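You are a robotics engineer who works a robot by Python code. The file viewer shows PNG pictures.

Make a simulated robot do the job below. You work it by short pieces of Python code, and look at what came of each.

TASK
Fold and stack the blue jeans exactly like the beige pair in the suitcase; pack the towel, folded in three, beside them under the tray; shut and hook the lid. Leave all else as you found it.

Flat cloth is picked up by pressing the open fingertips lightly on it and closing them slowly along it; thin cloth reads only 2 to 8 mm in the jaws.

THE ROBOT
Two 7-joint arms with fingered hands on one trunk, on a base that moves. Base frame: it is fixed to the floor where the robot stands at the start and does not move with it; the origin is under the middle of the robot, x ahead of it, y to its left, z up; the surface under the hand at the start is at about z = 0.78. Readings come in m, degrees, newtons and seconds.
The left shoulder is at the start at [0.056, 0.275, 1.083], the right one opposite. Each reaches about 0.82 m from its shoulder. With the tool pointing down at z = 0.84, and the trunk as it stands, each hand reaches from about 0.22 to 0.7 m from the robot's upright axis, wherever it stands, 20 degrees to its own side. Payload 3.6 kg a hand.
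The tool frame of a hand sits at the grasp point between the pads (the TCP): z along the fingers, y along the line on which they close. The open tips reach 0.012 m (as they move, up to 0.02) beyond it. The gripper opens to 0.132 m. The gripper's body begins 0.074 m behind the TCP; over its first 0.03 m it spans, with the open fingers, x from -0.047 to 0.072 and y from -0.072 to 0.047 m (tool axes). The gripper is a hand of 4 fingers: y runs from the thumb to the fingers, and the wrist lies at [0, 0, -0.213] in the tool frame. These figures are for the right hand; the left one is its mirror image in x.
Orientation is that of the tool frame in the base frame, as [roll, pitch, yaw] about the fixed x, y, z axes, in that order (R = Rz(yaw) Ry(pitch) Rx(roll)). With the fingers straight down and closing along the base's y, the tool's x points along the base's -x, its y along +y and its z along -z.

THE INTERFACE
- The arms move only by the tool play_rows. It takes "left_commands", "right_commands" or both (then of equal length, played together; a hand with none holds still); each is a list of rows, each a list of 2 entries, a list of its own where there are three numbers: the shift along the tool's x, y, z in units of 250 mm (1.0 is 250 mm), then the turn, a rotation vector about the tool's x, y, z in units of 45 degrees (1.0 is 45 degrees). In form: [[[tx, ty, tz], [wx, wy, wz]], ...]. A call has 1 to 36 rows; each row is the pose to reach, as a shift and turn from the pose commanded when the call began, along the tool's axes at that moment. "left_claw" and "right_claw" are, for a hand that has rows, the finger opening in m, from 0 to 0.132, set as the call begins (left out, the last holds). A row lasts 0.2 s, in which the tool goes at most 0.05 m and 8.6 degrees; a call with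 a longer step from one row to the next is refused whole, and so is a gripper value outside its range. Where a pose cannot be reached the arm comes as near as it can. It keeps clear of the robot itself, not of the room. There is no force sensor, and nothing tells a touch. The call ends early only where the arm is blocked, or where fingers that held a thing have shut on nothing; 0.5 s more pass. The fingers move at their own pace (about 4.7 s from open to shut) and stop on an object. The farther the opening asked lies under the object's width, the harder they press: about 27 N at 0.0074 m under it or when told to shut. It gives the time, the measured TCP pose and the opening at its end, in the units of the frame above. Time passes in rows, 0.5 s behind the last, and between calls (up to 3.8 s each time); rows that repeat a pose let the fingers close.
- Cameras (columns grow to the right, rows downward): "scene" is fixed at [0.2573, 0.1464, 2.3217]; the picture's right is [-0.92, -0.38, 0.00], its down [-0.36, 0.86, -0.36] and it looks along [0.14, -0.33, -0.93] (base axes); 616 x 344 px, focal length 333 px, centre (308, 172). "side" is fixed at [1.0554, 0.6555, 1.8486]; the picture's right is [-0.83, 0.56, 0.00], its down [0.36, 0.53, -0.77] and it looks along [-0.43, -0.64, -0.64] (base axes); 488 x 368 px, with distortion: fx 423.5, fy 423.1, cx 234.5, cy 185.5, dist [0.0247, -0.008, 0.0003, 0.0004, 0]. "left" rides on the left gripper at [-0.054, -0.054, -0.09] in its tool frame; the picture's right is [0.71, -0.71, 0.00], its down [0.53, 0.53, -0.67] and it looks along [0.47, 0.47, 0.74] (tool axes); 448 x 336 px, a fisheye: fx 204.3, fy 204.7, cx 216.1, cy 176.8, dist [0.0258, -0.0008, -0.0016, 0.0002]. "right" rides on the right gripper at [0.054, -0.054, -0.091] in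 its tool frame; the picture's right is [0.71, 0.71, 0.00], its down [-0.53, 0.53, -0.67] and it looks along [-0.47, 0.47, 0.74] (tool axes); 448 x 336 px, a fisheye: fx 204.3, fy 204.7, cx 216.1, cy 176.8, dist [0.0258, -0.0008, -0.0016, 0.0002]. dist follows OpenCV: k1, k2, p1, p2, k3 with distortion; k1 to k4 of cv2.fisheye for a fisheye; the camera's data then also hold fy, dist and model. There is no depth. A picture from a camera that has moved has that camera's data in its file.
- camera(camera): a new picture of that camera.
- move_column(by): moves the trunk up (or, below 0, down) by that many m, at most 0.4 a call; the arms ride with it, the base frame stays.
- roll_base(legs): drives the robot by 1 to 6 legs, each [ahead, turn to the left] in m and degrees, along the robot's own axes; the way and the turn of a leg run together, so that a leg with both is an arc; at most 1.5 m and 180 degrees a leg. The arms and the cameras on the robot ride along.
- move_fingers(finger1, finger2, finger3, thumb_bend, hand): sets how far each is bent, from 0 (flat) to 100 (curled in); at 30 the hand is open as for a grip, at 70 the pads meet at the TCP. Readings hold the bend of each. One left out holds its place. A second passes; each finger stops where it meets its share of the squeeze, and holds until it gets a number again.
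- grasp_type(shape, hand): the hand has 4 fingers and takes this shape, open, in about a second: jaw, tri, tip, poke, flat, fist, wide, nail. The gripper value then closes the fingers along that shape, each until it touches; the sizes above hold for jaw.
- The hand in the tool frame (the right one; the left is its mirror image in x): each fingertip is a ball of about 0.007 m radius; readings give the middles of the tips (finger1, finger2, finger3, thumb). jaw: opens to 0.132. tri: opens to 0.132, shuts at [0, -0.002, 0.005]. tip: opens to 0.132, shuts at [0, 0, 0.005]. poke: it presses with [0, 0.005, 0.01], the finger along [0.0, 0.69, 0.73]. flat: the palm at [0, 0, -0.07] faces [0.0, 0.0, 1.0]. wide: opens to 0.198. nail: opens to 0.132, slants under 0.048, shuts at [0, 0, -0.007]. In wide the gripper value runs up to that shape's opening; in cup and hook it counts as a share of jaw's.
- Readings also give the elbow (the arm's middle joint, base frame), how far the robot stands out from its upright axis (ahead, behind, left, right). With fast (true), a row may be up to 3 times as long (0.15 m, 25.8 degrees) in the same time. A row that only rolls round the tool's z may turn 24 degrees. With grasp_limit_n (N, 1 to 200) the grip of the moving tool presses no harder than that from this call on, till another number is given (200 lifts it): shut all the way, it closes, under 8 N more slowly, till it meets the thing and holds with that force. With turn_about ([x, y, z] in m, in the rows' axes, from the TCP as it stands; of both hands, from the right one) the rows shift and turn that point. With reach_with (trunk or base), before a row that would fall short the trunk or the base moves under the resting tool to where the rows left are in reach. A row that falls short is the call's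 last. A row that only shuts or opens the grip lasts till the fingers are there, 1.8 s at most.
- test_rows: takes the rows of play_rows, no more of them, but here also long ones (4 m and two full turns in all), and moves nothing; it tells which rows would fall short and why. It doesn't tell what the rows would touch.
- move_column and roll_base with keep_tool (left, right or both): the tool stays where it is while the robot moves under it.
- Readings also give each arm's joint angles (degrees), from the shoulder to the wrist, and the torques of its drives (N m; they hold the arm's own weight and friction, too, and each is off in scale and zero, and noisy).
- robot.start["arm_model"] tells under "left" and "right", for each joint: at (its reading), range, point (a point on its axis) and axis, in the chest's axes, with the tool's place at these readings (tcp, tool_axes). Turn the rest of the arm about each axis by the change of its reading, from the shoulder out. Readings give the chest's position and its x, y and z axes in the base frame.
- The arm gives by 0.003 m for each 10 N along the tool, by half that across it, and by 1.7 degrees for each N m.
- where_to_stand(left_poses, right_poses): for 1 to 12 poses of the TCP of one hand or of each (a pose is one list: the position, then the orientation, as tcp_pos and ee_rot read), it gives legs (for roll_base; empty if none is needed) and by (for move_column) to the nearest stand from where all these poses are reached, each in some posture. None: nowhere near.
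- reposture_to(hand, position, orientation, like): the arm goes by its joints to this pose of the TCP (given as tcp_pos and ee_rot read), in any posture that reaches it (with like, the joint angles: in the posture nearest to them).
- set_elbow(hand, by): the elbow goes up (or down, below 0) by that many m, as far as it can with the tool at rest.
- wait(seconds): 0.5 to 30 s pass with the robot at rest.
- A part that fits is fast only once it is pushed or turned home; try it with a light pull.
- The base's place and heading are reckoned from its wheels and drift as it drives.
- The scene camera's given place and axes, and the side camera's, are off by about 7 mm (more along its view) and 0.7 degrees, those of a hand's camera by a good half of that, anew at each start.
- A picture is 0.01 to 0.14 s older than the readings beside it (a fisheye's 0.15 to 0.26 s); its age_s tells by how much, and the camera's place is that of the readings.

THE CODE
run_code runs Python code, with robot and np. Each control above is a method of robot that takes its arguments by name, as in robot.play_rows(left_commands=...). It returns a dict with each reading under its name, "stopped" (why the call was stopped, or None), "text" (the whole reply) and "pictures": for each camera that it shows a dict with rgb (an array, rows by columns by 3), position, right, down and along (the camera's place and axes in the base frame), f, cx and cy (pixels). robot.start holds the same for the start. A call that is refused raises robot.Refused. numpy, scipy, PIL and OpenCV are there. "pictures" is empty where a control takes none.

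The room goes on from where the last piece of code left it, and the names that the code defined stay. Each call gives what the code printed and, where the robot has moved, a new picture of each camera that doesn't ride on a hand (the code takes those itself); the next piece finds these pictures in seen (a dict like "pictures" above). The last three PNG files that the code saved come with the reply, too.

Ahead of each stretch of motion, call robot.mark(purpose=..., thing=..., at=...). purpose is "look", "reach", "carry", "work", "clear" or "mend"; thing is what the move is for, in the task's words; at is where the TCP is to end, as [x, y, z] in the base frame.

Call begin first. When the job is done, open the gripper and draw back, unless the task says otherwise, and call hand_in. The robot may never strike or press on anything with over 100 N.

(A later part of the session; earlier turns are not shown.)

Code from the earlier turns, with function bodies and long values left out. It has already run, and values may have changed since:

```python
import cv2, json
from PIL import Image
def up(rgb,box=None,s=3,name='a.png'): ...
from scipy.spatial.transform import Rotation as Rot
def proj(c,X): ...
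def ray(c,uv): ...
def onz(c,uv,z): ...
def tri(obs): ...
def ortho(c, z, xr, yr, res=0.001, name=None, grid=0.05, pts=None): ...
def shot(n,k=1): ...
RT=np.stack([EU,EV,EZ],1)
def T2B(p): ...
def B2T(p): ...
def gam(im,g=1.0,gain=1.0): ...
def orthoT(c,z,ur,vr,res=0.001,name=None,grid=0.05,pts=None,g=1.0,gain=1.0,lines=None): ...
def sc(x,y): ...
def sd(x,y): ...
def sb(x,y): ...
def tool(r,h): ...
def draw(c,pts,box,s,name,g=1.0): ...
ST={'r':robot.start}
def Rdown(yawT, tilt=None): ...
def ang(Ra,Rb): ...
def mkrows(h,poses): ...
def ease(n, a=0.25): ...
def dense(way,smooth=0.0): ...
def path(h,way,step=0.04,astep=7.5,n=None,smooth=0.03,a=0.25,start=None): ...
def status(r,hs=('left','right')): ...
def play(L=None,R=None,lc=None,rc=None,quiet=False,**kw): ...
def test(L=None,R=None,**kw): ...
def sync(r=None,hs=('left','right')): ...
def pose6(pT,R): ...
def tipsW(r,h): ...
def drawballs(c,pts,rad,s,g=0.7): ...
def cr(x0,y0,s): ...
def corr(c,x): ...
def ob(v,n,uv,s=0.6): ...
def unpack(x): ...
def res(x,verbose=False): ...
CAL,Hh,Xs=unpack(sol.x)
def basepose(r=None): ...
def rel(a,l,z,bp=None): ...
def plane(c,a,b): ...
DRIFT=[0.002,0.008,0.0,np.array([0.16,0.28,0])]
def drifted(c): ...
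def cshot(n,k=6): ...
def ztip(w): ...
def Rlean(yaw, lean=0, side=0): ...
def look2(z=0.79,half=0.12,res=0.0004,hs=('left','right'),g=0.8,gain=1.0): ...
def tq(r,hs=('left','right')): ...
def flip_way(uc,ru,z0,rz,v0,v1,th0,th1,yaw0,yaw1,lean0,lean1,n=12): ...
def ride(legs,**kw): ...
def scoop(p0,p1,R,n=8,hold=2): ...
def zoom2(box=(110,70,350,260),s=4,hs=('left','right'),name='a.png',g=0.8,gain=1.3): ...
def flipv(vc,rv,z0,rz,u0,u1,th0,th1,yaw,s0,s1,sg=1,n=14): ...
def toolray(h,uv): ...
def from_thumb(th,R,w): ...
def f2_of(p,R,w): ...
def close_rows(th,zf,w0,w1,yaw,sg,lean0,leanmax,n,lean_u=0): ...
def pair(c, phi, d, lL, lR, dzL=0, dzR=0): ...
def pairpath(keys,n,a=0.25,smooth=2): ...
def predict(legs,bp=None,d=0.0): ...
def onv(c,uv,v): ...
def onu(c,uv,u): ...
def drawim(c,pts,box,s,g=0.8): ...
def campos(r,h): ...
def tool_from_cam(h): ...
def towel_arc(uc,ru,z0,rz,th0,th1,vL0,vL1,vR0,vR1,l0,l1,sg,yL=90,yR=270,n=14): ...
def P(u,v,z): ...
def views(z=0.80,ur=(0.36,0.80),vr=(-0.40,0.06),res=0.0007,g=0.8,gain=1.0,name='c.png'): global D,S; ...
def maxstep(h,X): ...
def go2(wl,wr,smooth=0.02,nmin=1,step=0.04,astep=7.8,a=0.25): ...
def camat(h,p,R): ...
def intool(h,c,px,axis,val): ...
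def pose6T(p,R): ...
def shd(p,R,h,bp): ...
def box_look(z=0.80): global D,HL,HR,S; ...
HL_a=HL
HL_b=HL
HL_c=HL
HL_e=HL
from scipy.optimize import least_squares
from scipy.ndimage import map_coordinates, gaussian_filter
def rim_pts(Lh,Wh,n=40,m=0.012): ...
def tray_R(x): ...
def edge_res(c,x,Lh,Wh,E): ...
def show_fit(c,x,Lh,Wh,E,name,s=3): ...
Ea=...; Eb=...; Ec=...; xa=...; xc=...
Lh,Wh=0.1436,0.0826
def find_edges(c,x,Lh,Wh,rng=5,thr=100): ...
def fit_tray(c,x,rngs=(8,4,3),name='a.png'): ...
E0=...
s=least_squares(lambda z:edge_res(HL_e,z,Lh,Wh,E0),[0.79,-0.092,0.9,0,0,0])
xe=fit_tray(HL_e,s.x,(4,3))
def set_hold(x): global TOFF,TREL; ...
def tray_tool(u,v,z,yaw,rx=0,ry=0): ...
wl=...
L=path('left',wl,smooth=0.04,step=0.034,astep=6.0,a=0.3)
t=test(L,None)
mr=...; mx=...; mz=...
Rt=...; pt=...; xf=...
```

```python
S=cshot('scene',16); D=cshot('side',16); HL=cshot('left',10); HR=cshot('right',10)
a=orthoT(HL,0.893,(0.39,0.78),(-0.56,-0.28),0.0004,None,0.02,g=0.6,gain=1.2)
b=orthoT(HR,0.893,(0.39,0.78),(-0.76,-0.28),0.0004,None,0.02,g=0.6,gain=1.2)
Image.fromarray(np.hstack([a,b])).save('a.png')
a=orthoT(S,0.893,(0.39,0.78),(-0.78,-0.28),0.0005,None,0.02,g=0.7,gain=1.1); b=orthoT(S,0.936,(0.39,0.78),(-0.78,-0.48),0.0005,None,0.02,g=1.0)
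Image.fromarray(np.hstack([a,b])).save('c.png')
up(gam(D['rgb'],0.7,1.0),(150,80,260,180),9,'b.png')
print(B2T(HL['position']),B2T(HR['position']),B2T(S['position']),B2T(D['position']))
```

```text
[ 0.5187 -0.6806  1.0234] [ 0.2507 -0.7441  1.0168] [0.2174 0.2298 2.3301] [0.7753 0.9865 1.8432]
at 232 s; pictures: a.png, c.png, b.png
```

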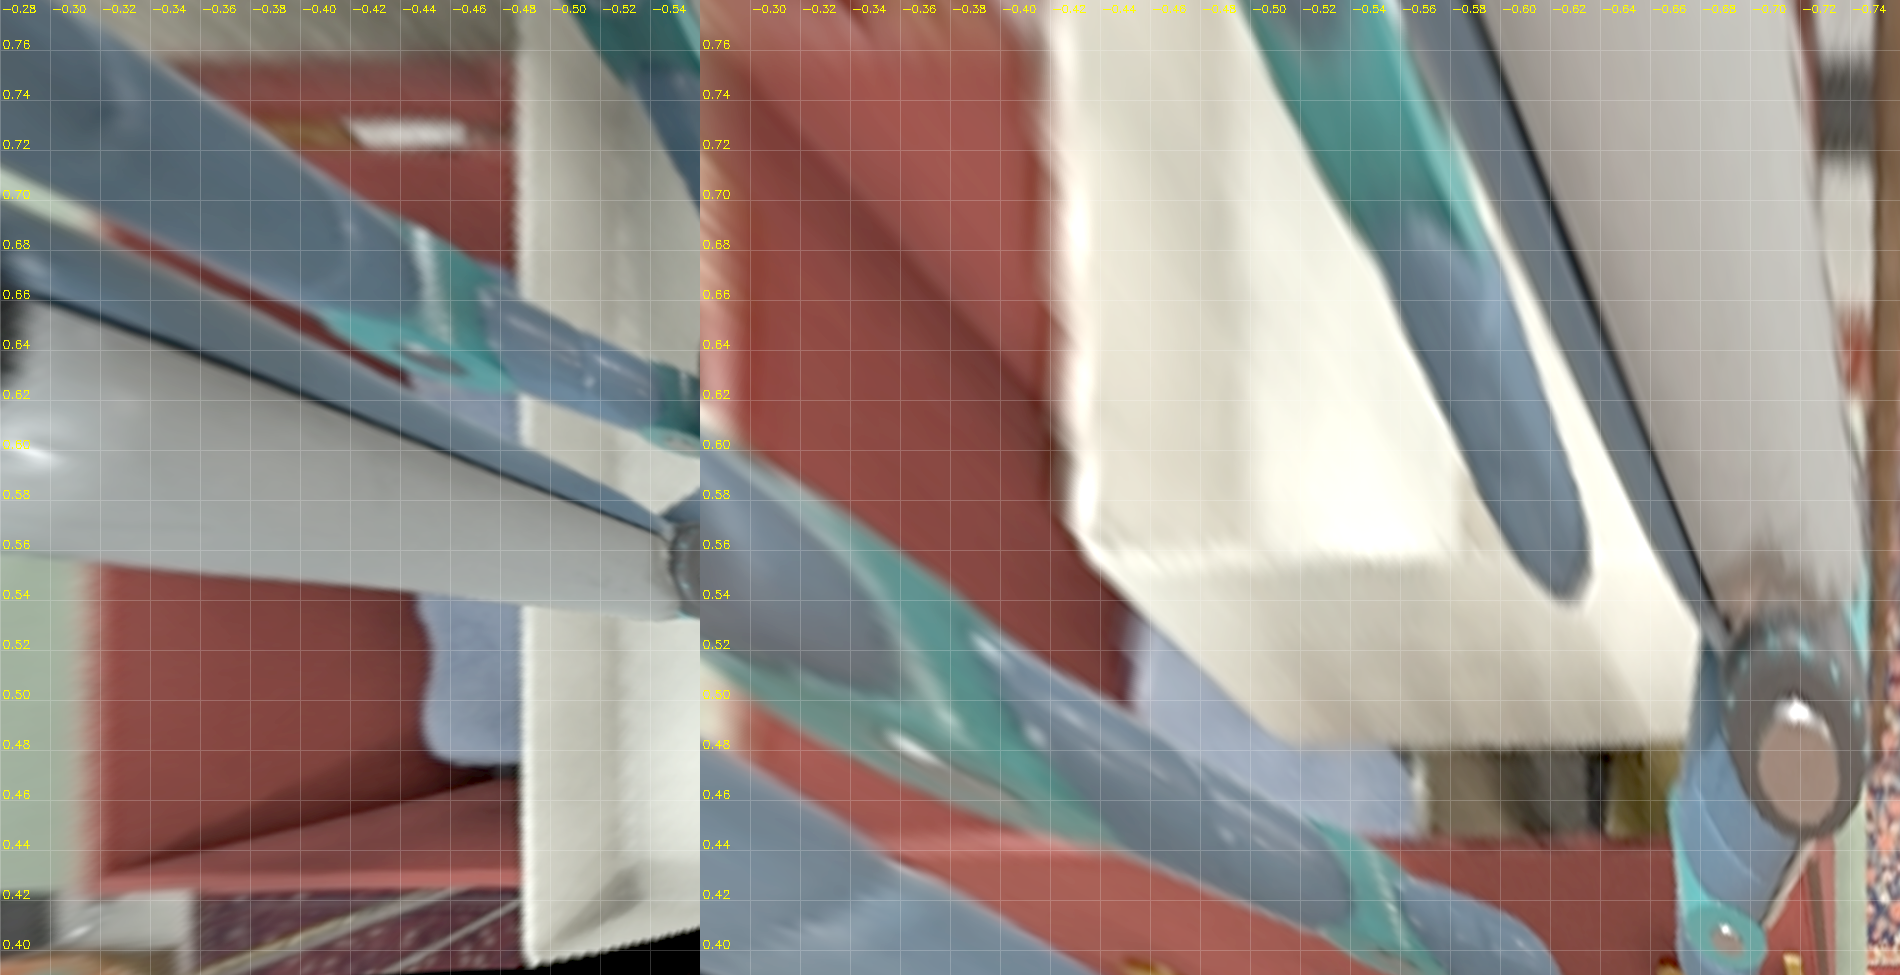

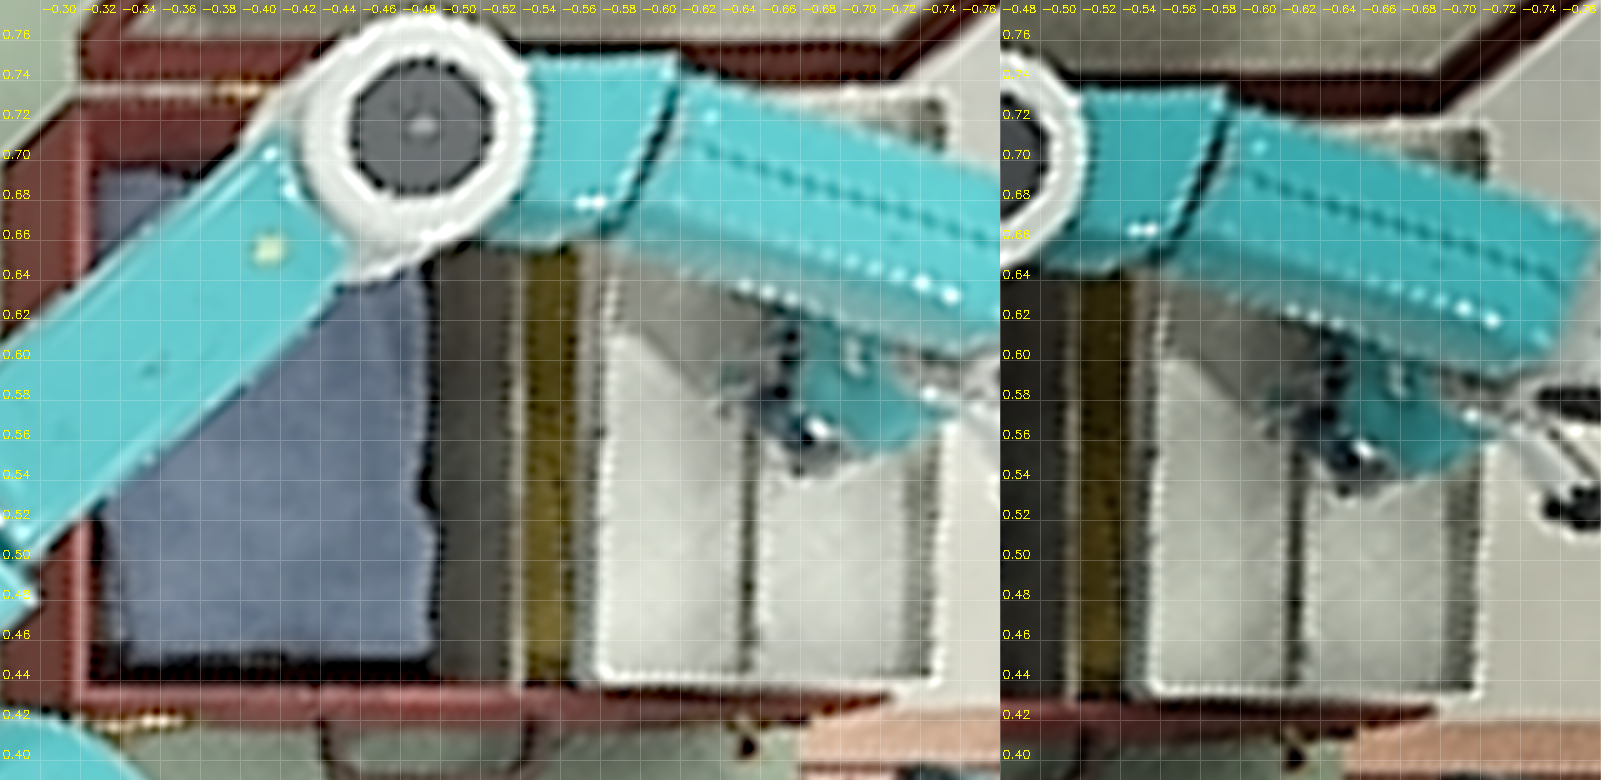

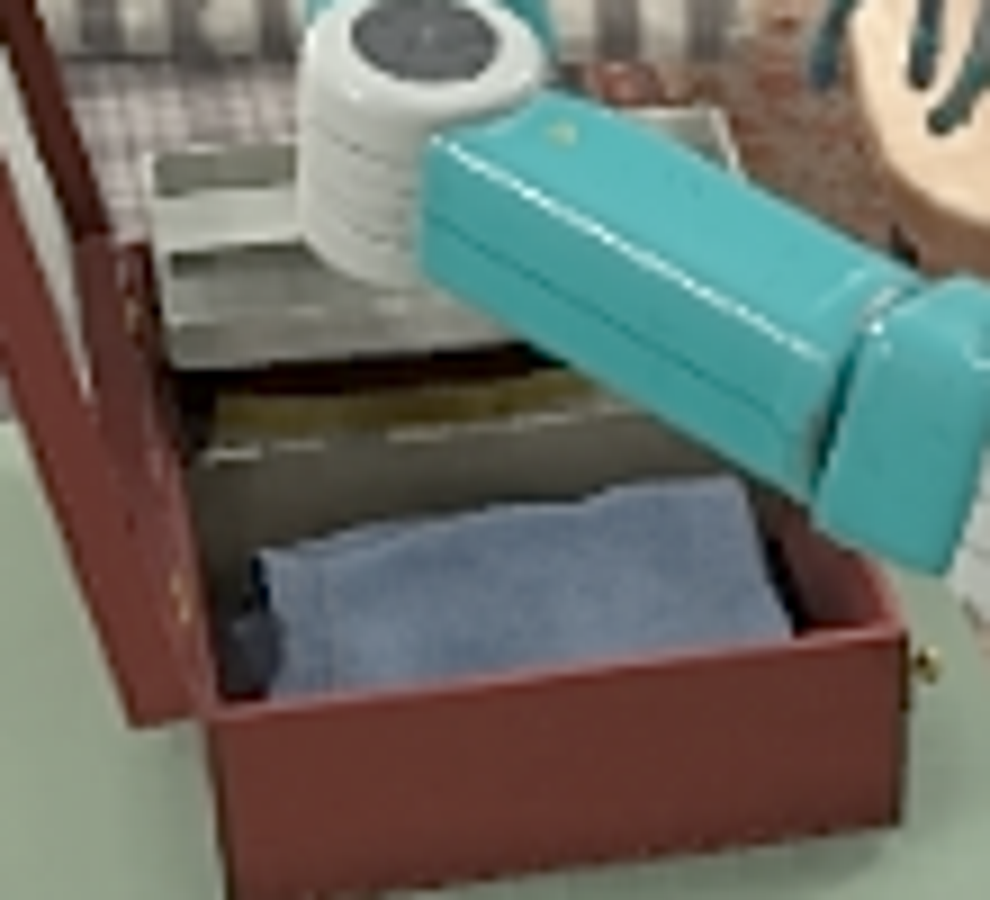

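```python
def prof(c,z,axis,a0,a1,b0,b1,ch=lambda f:f.mean(2),res=0.0004,nb=40):
    # profile across (a: u if axis=='u' else v), averaged along b
    a=np.arange(a0,a1,res); b=np.linspace(b0,b1,nb); A,B=np.meshgrid(a,b)
    W=T2B(np.stack([A,B,np.full_like(A,z)] if axis=='u' else [B,A,np.full_like(A,z)],-1)); uv=proj(c,W)
    return a,map_coordinates(ch(c['f32']),[uv[...,1],uv[...,0]],order=3).mean(0)
def edge(c,z,axis,a0,a1,b0,b1,sign,ch=lambda f:f.mean(2),peak=False):
    a,p=prof(c,z,axis,a0,a1,b0,b1,ch); g=p*sign if peak else np.gradient(p)*sign
    i=np.argmax(g); g=g-(g.min() if peak else 0); w=np.maximum(g-0.6*g[i],0); j=i
    lo=i
    while lo>0 and w[lo-1]>0: lo-=1
    hi=i
    while hi<len(w)-1 and w[hi+1]>0: hi+=1
    return (a[lo:hi+1]*w[lo:hi+1]).sum()/w[lo:hi+1].sum()
def line(nm,c,z,axis,a0,a1,b0,b1,sign,n=4,**kw):
    bs=np.linspace(b0,b1,n+1); e=np.array([edge(c,z,axis,a0,a1,x,y,sign,**kw) for x,y in zip(bs[:-1],bs[1:])]); m=(bs[:-1]+bs[1:])/2
    k=np.polyfit(m,e,1); an=np.degrees(np.arctan(k[0]))*(1 if axis=='v' else -1)
    print('%-28s'%nm,e.round(4),'mean %.4f at %.3f  turn %.2f'%(e.mean(),m.mean(),an)); return k
G=lambda f:f[...,1]; Rr=lambda f:f[...,0]
S0=drifted(corr(robot.start['pictures']['scene'],CAL['scene'])); S0['f32']=S0['rgb'].astype(float)
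print('scene, suitcase (start picture)')
line('right wall outer',S0,0.893,'v',-0.74,-0.71,0.45,0.72,-1,ch=G)
line('divider top',S0,0.88,'v',-0.56,-0.53,0.46,0.70,1,peak=True,ch=G)
line('hinge gap',S0,0.893,'u',0.72,0.75,-0.46,-0.60,1,peak=True,ch=G)
line('hinge gap all',S0,0.893,'u',0.72,0.75,-0.33,-0.71,1,peak=True,ch=G,n=6)
line('left wall top',S0,0.893,'v',-0.335,-0.305,0.45,0.71,1,peak=True,ch=Rr)
line('front wall top',S0,0.893,'u',0.42,0.445,-0.48,-0.71,1,peak=True,ch=Rr)
print('scene now')
line('divider top',S,0.88,'v',-0.56,-0.535,0.45,0.63,1,peak=True,ch=lambda f:f[...,2])
line('front wall top',S,0.893,'u',0.42,0.445,-0.33,-0.56,1,peak=True,ch=Rr)
line('tray near edge',S,0.936,'u',0.42,0.445,-0.57,-0.70,1,ch=G)
line('tray rib',S,0.925,'v',-0.645,-0.615,0.445,0.53,-1,peak=True,ch=G)
line('tray left bottom',S,0.9125,'v',-0.57,-0.54,0.445,0.63,-1,ch=lambda f:f[...,2])
line('tray right rim',S,0.936,'v',-0.73,-0.71,0.445,0.54,-1,ch=G)
print('  far part',edge(S,0.936,'v',-0.73,-0.71,0.692,0.712,-1,ch=G))
line('tray far edge',S,0.936,'u',0.71,0.735,-0.64,-0.69,-1,ch=G,n=2)
print('left cam')
line('front wall outer',HL,0.893,'u',0.415,0.43,-0.33,-0.48,1,ch=lambda f:f[...,0]-f[...,1])
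line('left wall outer',HL,0.893,'v',-0.325,-0.30,0.435,0.55,1,ch=G)
print('gap',edge(HL,0.893,'u',0.71,0.73,-0.43,-0.46,1,ch=G),edge(HL,0.893,'u',0.725,0.745,-0.43,-0.46,-1,ch=G))
print('right cam')
line('front wall inner',HR,0.893,'u',0.435,0.46,-0.545,-0.66,-1,ch=lambda f:f[...,0]-f[...,1])
line('tray near bottom',HR,0.9125,'u',0.435,0.465,-0.565,-0.675,1,ch=G)
```

```text
scene, suitcase (start picture)
right wall outer             [-0.725  -0.7255 -0.7258 -0.726 ] mean -0.7256 at 0.585  turn -0.25
divider top                  [-0.5459 -0.546  -0.5462 -0.5464] mean -0.5461 at 0.580  turn -0.18
hinge gap                    [0.7349 0.735  0.735  0.7345] mean 0.7349 at -0.530  turn -0.20
hinge gap all                [0.7349 0.735  0.735  0.7349 0.7347 0.7345] mean 0.7348 at -0.520  turn -0.08
left wall top                [-0.3272 -0.3271 -0.3268 -0.3203] mean -0.3253 at 0.580  turn 1.85
front wall top               [0.438  0.4216 0.4315 0.4318] mean 0.4307 at -0.595  turn -0.86
scene now
divider top                  [-0.5456 -0.5453 -0.5457 -0.5456] mean -0.5455 at 0.540  turn -0.07
front wall top               [0.4208 0.4301 0.4318 0.4321] mean 0.4287 at -0.445  turn 3.54
tray near edge               [0.4319 0.4312 0.4295 0.4278] mean 0.4301 at -0.635  turn -2.45
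tray rib                     [-0.6331 -0.6335 -0.6341 -0.6345] mean -0.6338 at 0.488  turn -1.27
tray left bottom             [-0.5669 -0.568  -0.5693 -0.5582] mean -0.5656 at 0.537  turn 3.06
tray right rim               [-0.7171 -0.7179 -0.7189 -0.7203] mean -0.7185 at 0.492  turn -2.56
  far part -0.7235858905320983
tray far edge                [0.7201 0.7214] mean 0.7207 at -0.665  turn 3.05
left cam
front wall outer             [0.4235 0.4234 0.4244 0.4252] mean 0.4241 at -0.405  turn 0.90
left wall outer              [-0.3163 -0.3161 -0.316  -0.3165] mean -0.3162 at 0.492  turn -0.06
gap 0.7221281587361149 0.73059703933702
right cam
front wall inner             [0.4466 0.4447 0.4443 0.4451] mean 0.4452 at -0.603  turn -0.97
tray near bottom             [0.446  0.4454 0.4453 0.4457] mean 0.4456 at -0.620  turn -0.23
at 232 s; pictures: none, as the robot has not moved
```

```python
set_hold(xf)
def tray_now(name='a.png'):
    global HL
    HL=cshot('left'); pt,Rt=tool_from_cam('left'); x0=np.r_[B2T(pt+Rt@TOFF),Rot.from_matrix(RT.T@Rt@TREL.T).as_euler('xyz',degrees=True)]
    print('expect',x0.round(4)); return fit_tray(HL,x0,(6,4,3),name)
wl=[tray_tool(0.5778,-0.627,0.926,-89,0,2.0),tray_tool(0.5778,-0.627,0.9145,-89,0,2.5),tray_tool(0.5800,-0.6275,0.9125,-89,0,2.0),tray_tool(0.5802,-0.628,0.9055,-89,0,0)]
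L=path('left',wl,n=9,smooth=0.002); print(maxstep('left',L))
r=play(L,None); tq(r); xg=tray_now()
HR=cshot('right'); S=cshot('scene',10)
up(gam(HR['rgb'],0.7,1.1),(90,90,330,290),5,'b.png')
ims=[orthoT(c,0.893,(0.39,0.78),(-0.78,-0.48),0.0005,None,0.02,g=0.7,gain=1.1) for c in(S,HL,HR)]
Image.fromarray(np.hstack(ims)).save('c.png')
```

```text
(np.float64(0.005), np.float64(0.9))
left T [ 0.577  -0.6262  0.9103] err [-1.4  0.1  1. ] rot err 0.2 w 0.0153 elbT [ 0.625 -0.342  1.111] q [95.4, 31.7, -74.5, 67.7, -89.0, 92.4, -71.0]
t 233.9 stopped None base [0.0554, -0.2769, -74.5] chest [0.0611, -0.2919, 1.0669]
left tq [23.33, 3.93, 6.29, 0.64, -0.05, 0.28, 0.16] tips [[-0.0136, 0.0002, 0.003], [-0.0001, 0.0129, 0.0029], [0.0087, -0.0001, 0.0041], [-0.0003, -0.0091, 0.0026]] bend [67.0, 68.0, 70.0, 66.0]
right tq [13.42, 2.92, 5.41, -1.57, -0.12, -0.23, 0.01] tips [[0.0603, 0.0001, 0.005], [-0.0007, 0.022, 0.0048], [-0.0577, -0.0005, 0.0052], [0.0001, -0.0209, 0.0043]] bend [37.0, 61.0, 39.0, 61.0]
expect [  0.5794  -0.6282   0.9068  -0.2234  -0.0377 -88.983 ]
tray [  0.5798  -0.6283   0.9067  -0.2694   0.0565 -88.9509] 71 0.03
at 234 s; pictures: scene, side, a.png, b.png, c.png
```

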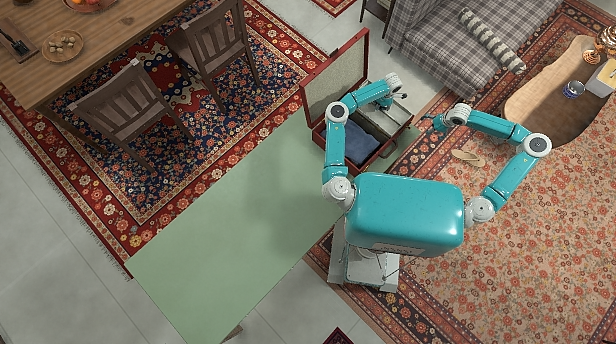

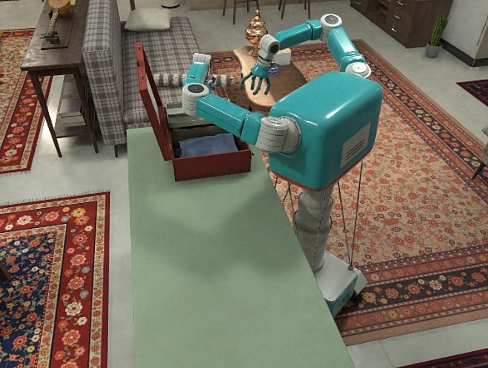

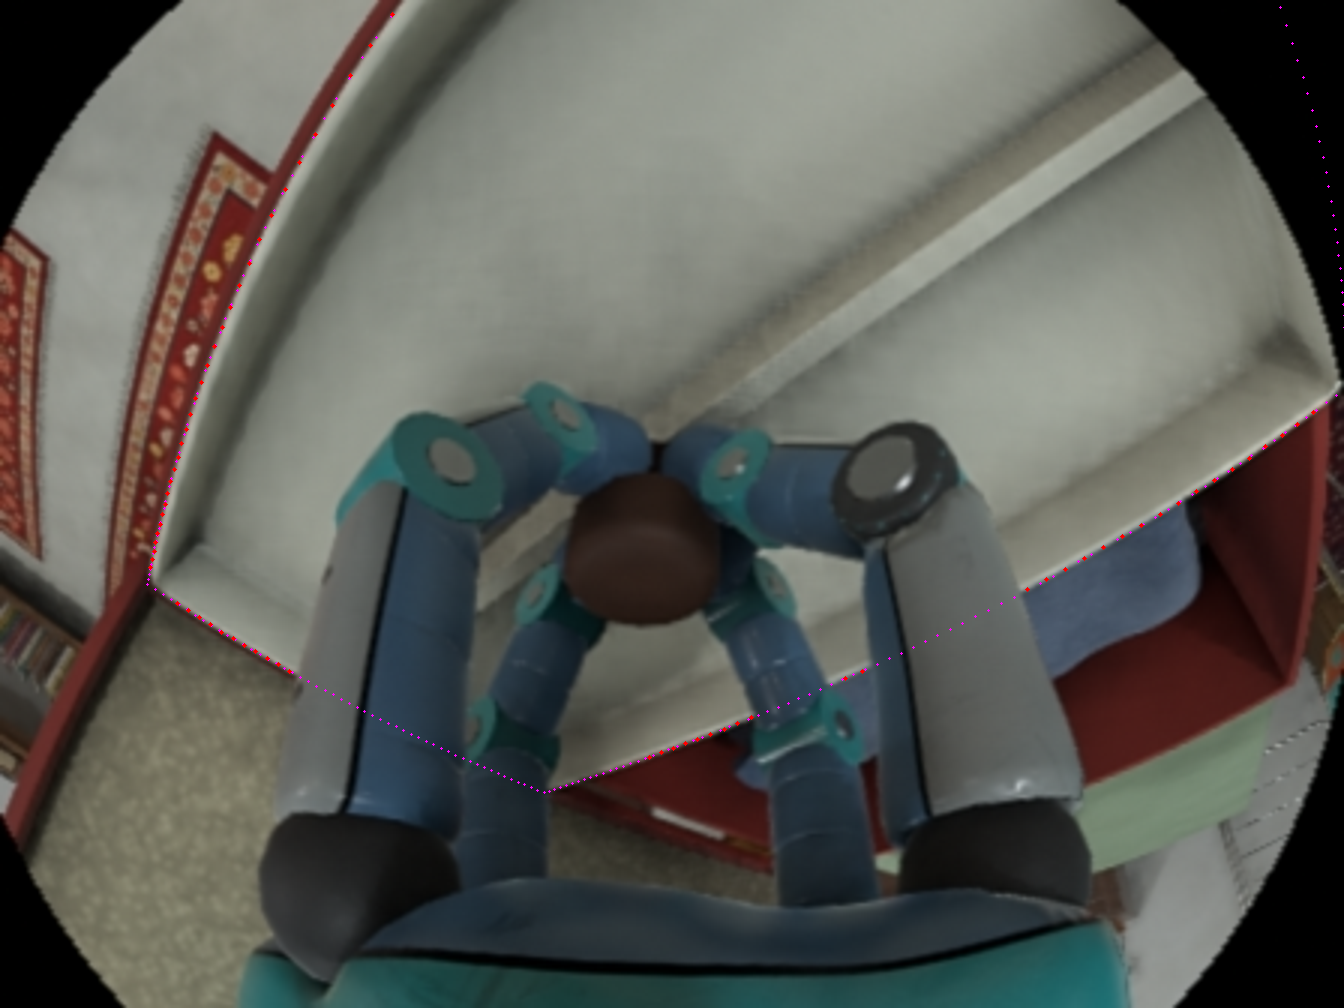

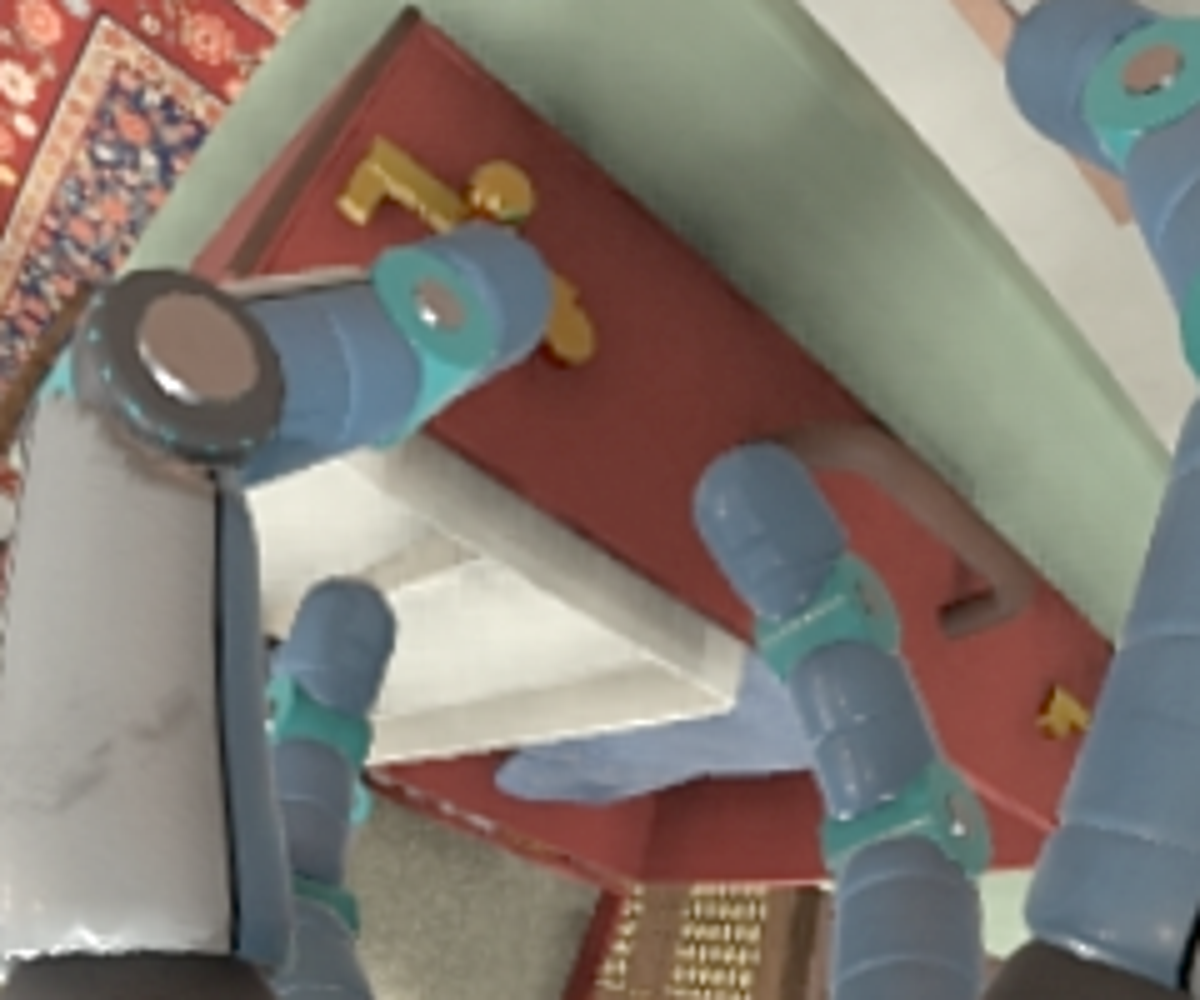

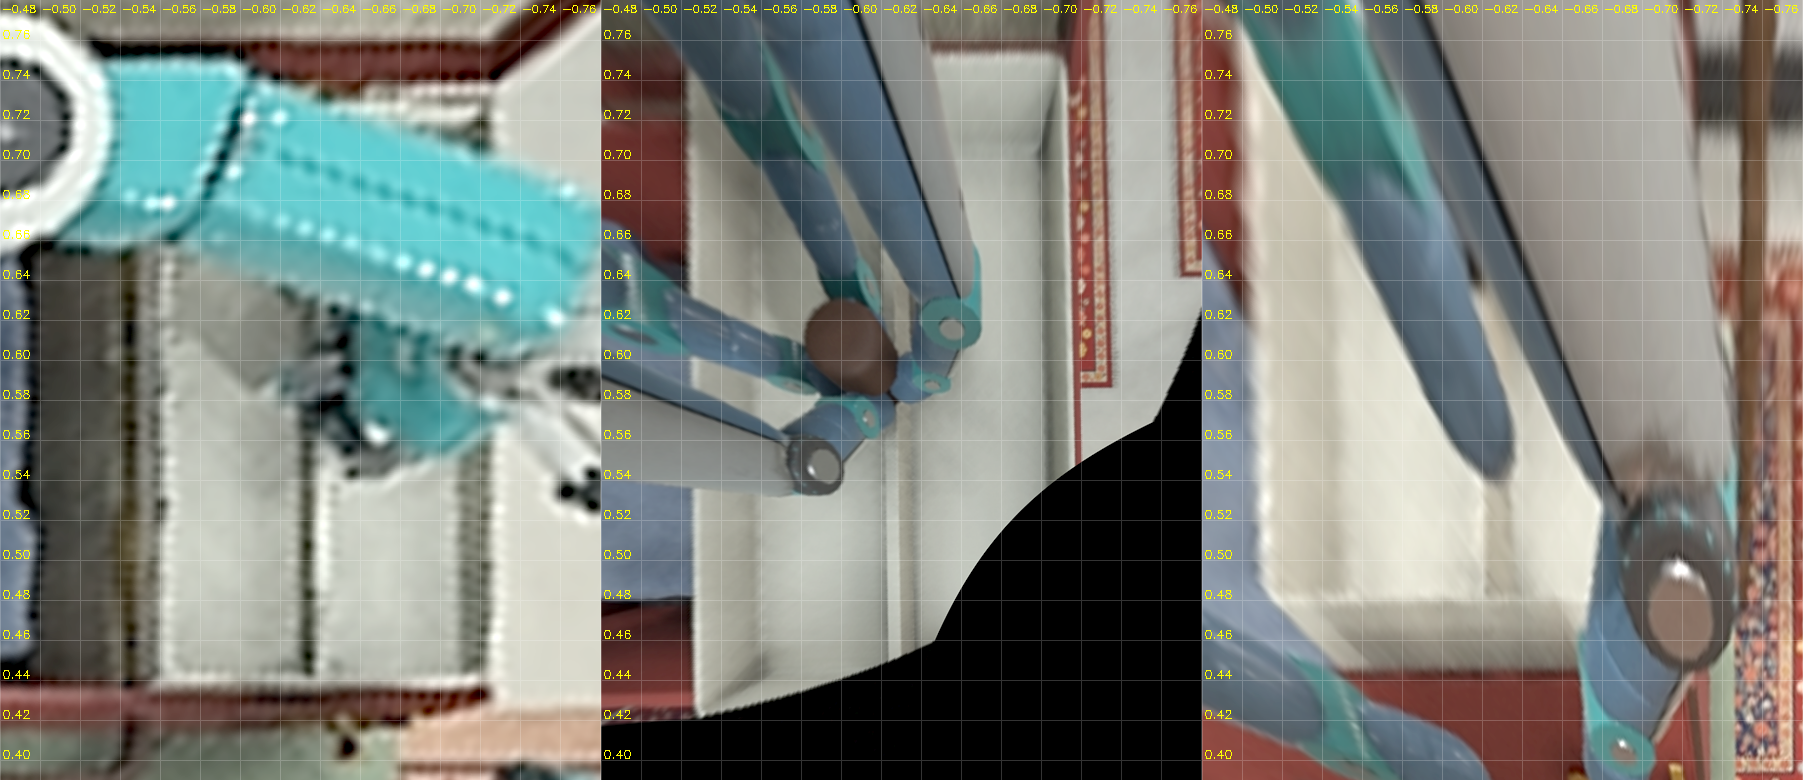

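```python
wl=[tray_tool(0.5803,-0.6298,0.903,-89,0,0),tray_tool(0.5803,-0.6298,0.890,-89,0,0)]
L=path('left',wl,n=4,smooth=0.001)
r=play(L,None); tq(r); xg=tray_now()
orthoT(HL,0.89,(0.39,0.78),(-0.78,-0.48),0.0004,'c.png',0.02,g=0.7,gain=1.1);
```

```text
left T [ 0.5771 -0.6285  0.8946] err [-1.3 -0.4  0.8] rot err 0.3 w 0.0156 elbT [ 0.624 -0.345  1.102] q [94.1, 30.9, -75.1, 67.1, -89.8, 91.0, -71.1]
t 235.2 stopped None base [0.0554, -0.2769, -74.5] chest [0.0611, -0.292, 1.0669]
left tq [24.26, 4.72, 6.25, 1.51, -0.06, 0.25, 0.13] tips [[-0.0136, 0.0002, 0.003], [-0.0001, 0.0129, 0.0029], [0.0087, -0.0001, 0.0041], [-0.0003, -0.0091, 0.0026]] bend [67.0, 68.0, 70.0, 66.0]
right tq [13.36, 2.98, 5.43, -1.63, -0.11, -0.22, 0.01] tips [[0.0603, 0.0001, 0.005], [-0.0007, 0.022, 0.0048], [-0.0577, -0.0005, 0.0052], [0.0001, -0.0209, 0.0043]] bend [37.0, 61.0, 39.0, 61.0]
expect [  0.5795  -0.6304   0.891   -0.2373  -0.0352 -88.975 ]
tray [  0.5807  -0.6307   0.8908  -0.293    0.2704 -88.9354] 72 0.03
at 235 s; pictures: scene, side, a.png, c.png
```

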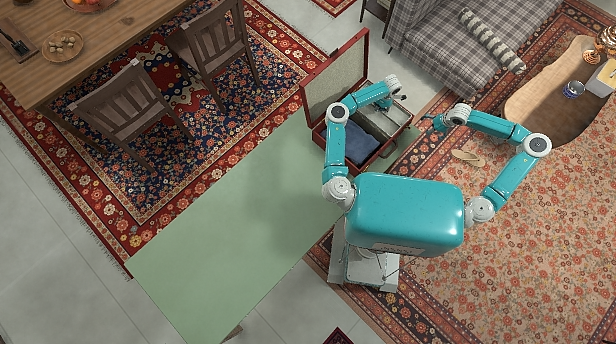

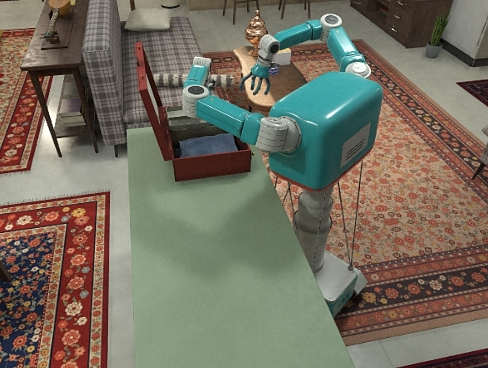

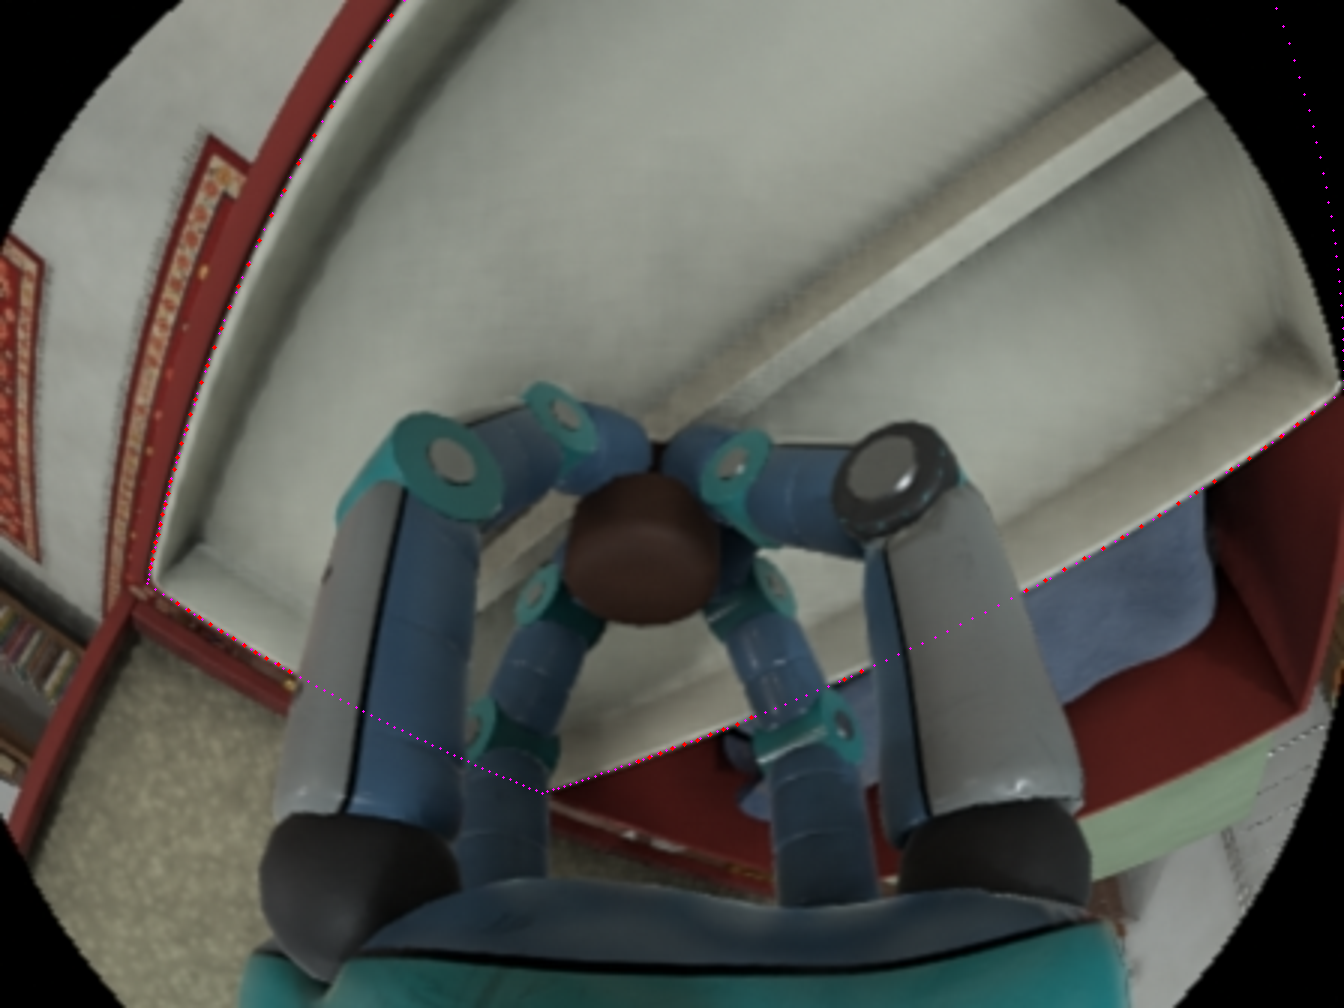

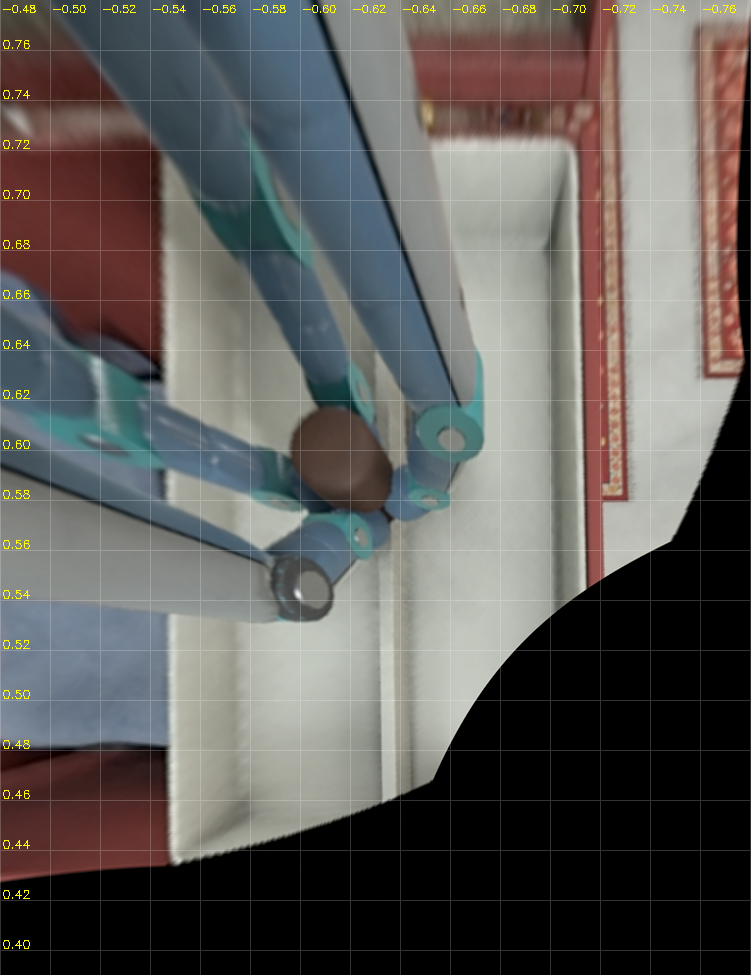

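```python
L=path('left',[tray_tool(0.5800,-0.6298,0.8695,-89,0,0)],n=5,smooth=0.001)
r=play(L,None); tq(r); xg=tray_now()
orthoT(HL,0.872,(0.39,0.78),(-0.78,-0.48),0.0004,'c.png',0.02,g=0.7,gain=1.1);
```

```text
left T [ 0.577  -0.6285  0.8771] err [-1.2 -0.4  3.8] rot err 0.3 w 0.0158 elbT [ 0.625 -0.344  1.093] q [92.6, 30.5, -75.8, 67.3, -90.9, 89.3, -70.9]
t 236.7 stopped None base [0.0554, -0.2769, -74.5] chest [0.061, -0.2914, 1.067]
left tq [20.57, 3.64, 4.82, 1.41, 0.07, 0.18, 0.2] tips [[-0.0136, 0.0002, 0.003], [-0.0001, 0.0129, 0.0029], [0.0087, -0.0001, 0.0041], [-0.0003, -0.0091, 0.0026]] bend [67.0, 68.0, 70.0, 66.0]
right tq [12.91, 2.46, 5.39, -1.76, -0.12, -0.22, 0.0] tips [[0.0603, 0.0001, 0.005], [-0.0007, 0.022, 0.0048], [-0.0577, -0.0005, 0.0052], [0.0001, -0.0209, 0.0043]] bend [37.0, 61.0, 39.0, 61.0]
expect [  0.5796  -0.6303   0.8736  -0.2355  -0.1854 -88.9639]
tray [  0.6206  -0.6679   0.8914 -12.7989   7.7571 -71.6511] 35 0.04
at 237 s; pictures: scene, side, a.png, c.png
```

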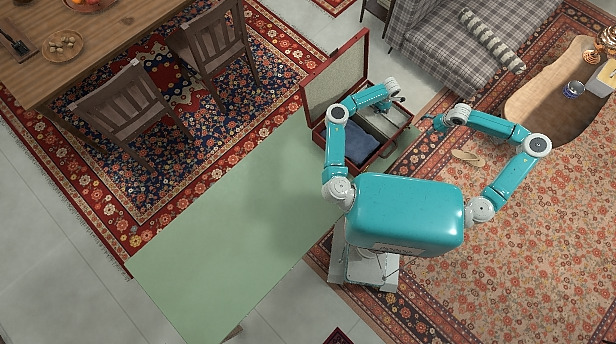

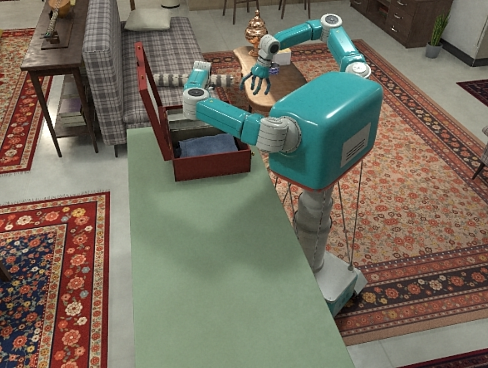

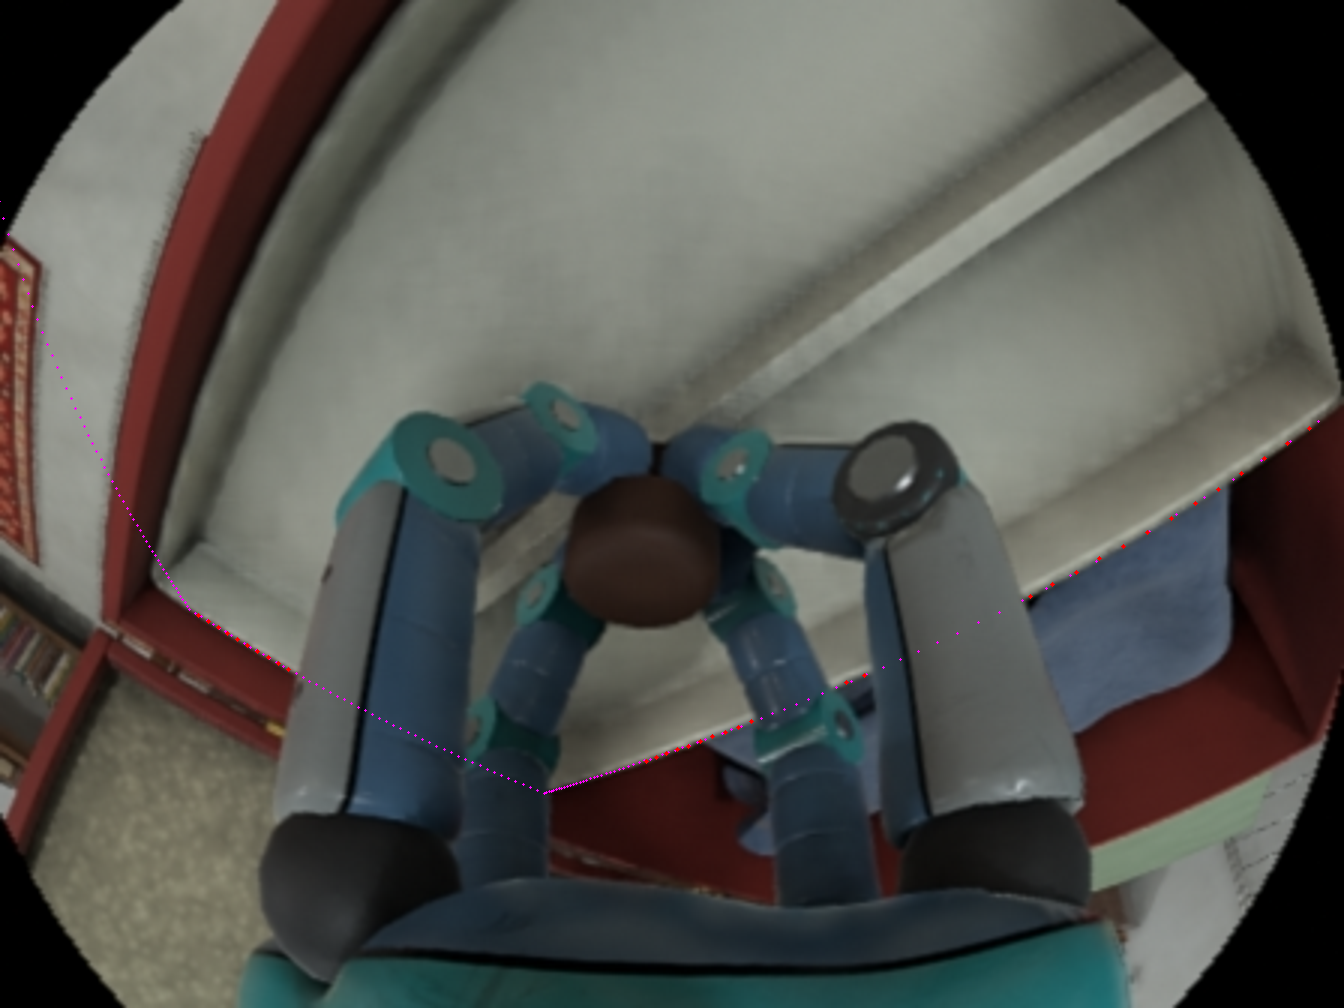

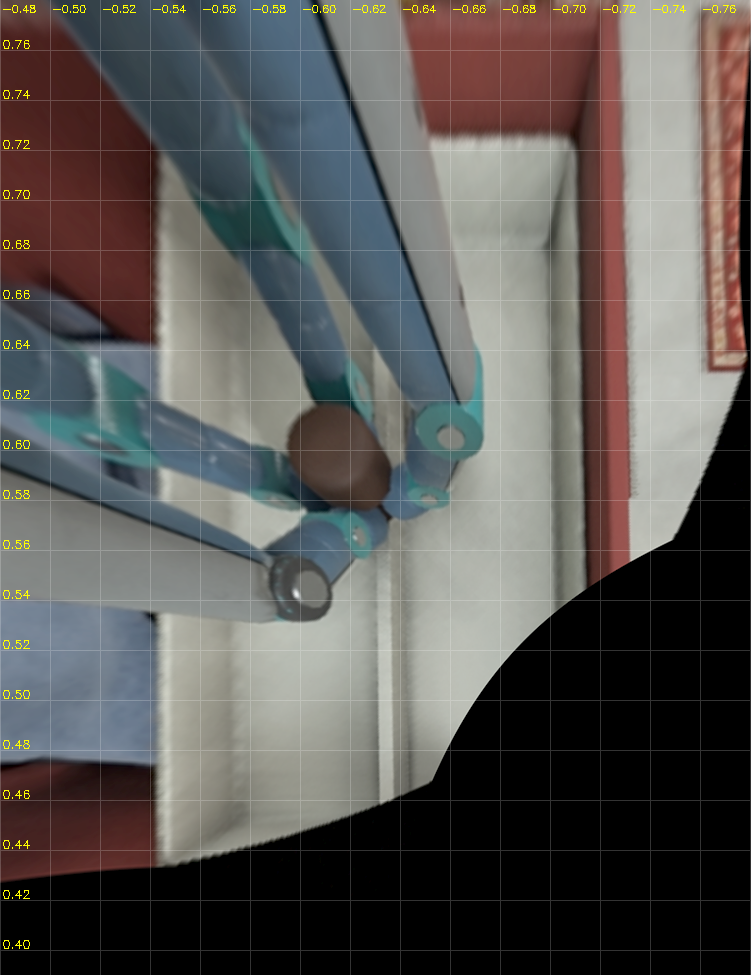

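```python
DRIFT[0]=0.031; DRIFT[1]=-0.001
S=cshot('scene',16); D=cshot('side',16)
up(gam(S['rgb'],0.6,1.1),(296,24,376,104),12,'a.png'); up(gam(D['rgb'],0.6,1.1),(125,35,175,105),14,'b.png')
HR=cshot('right',8); up(gam(HR['rgb'],0.6,1.1),(20,220,240,336),6,'c.png')
```

```text
at 237 s; pictures: a.png, b.png, c.png
```

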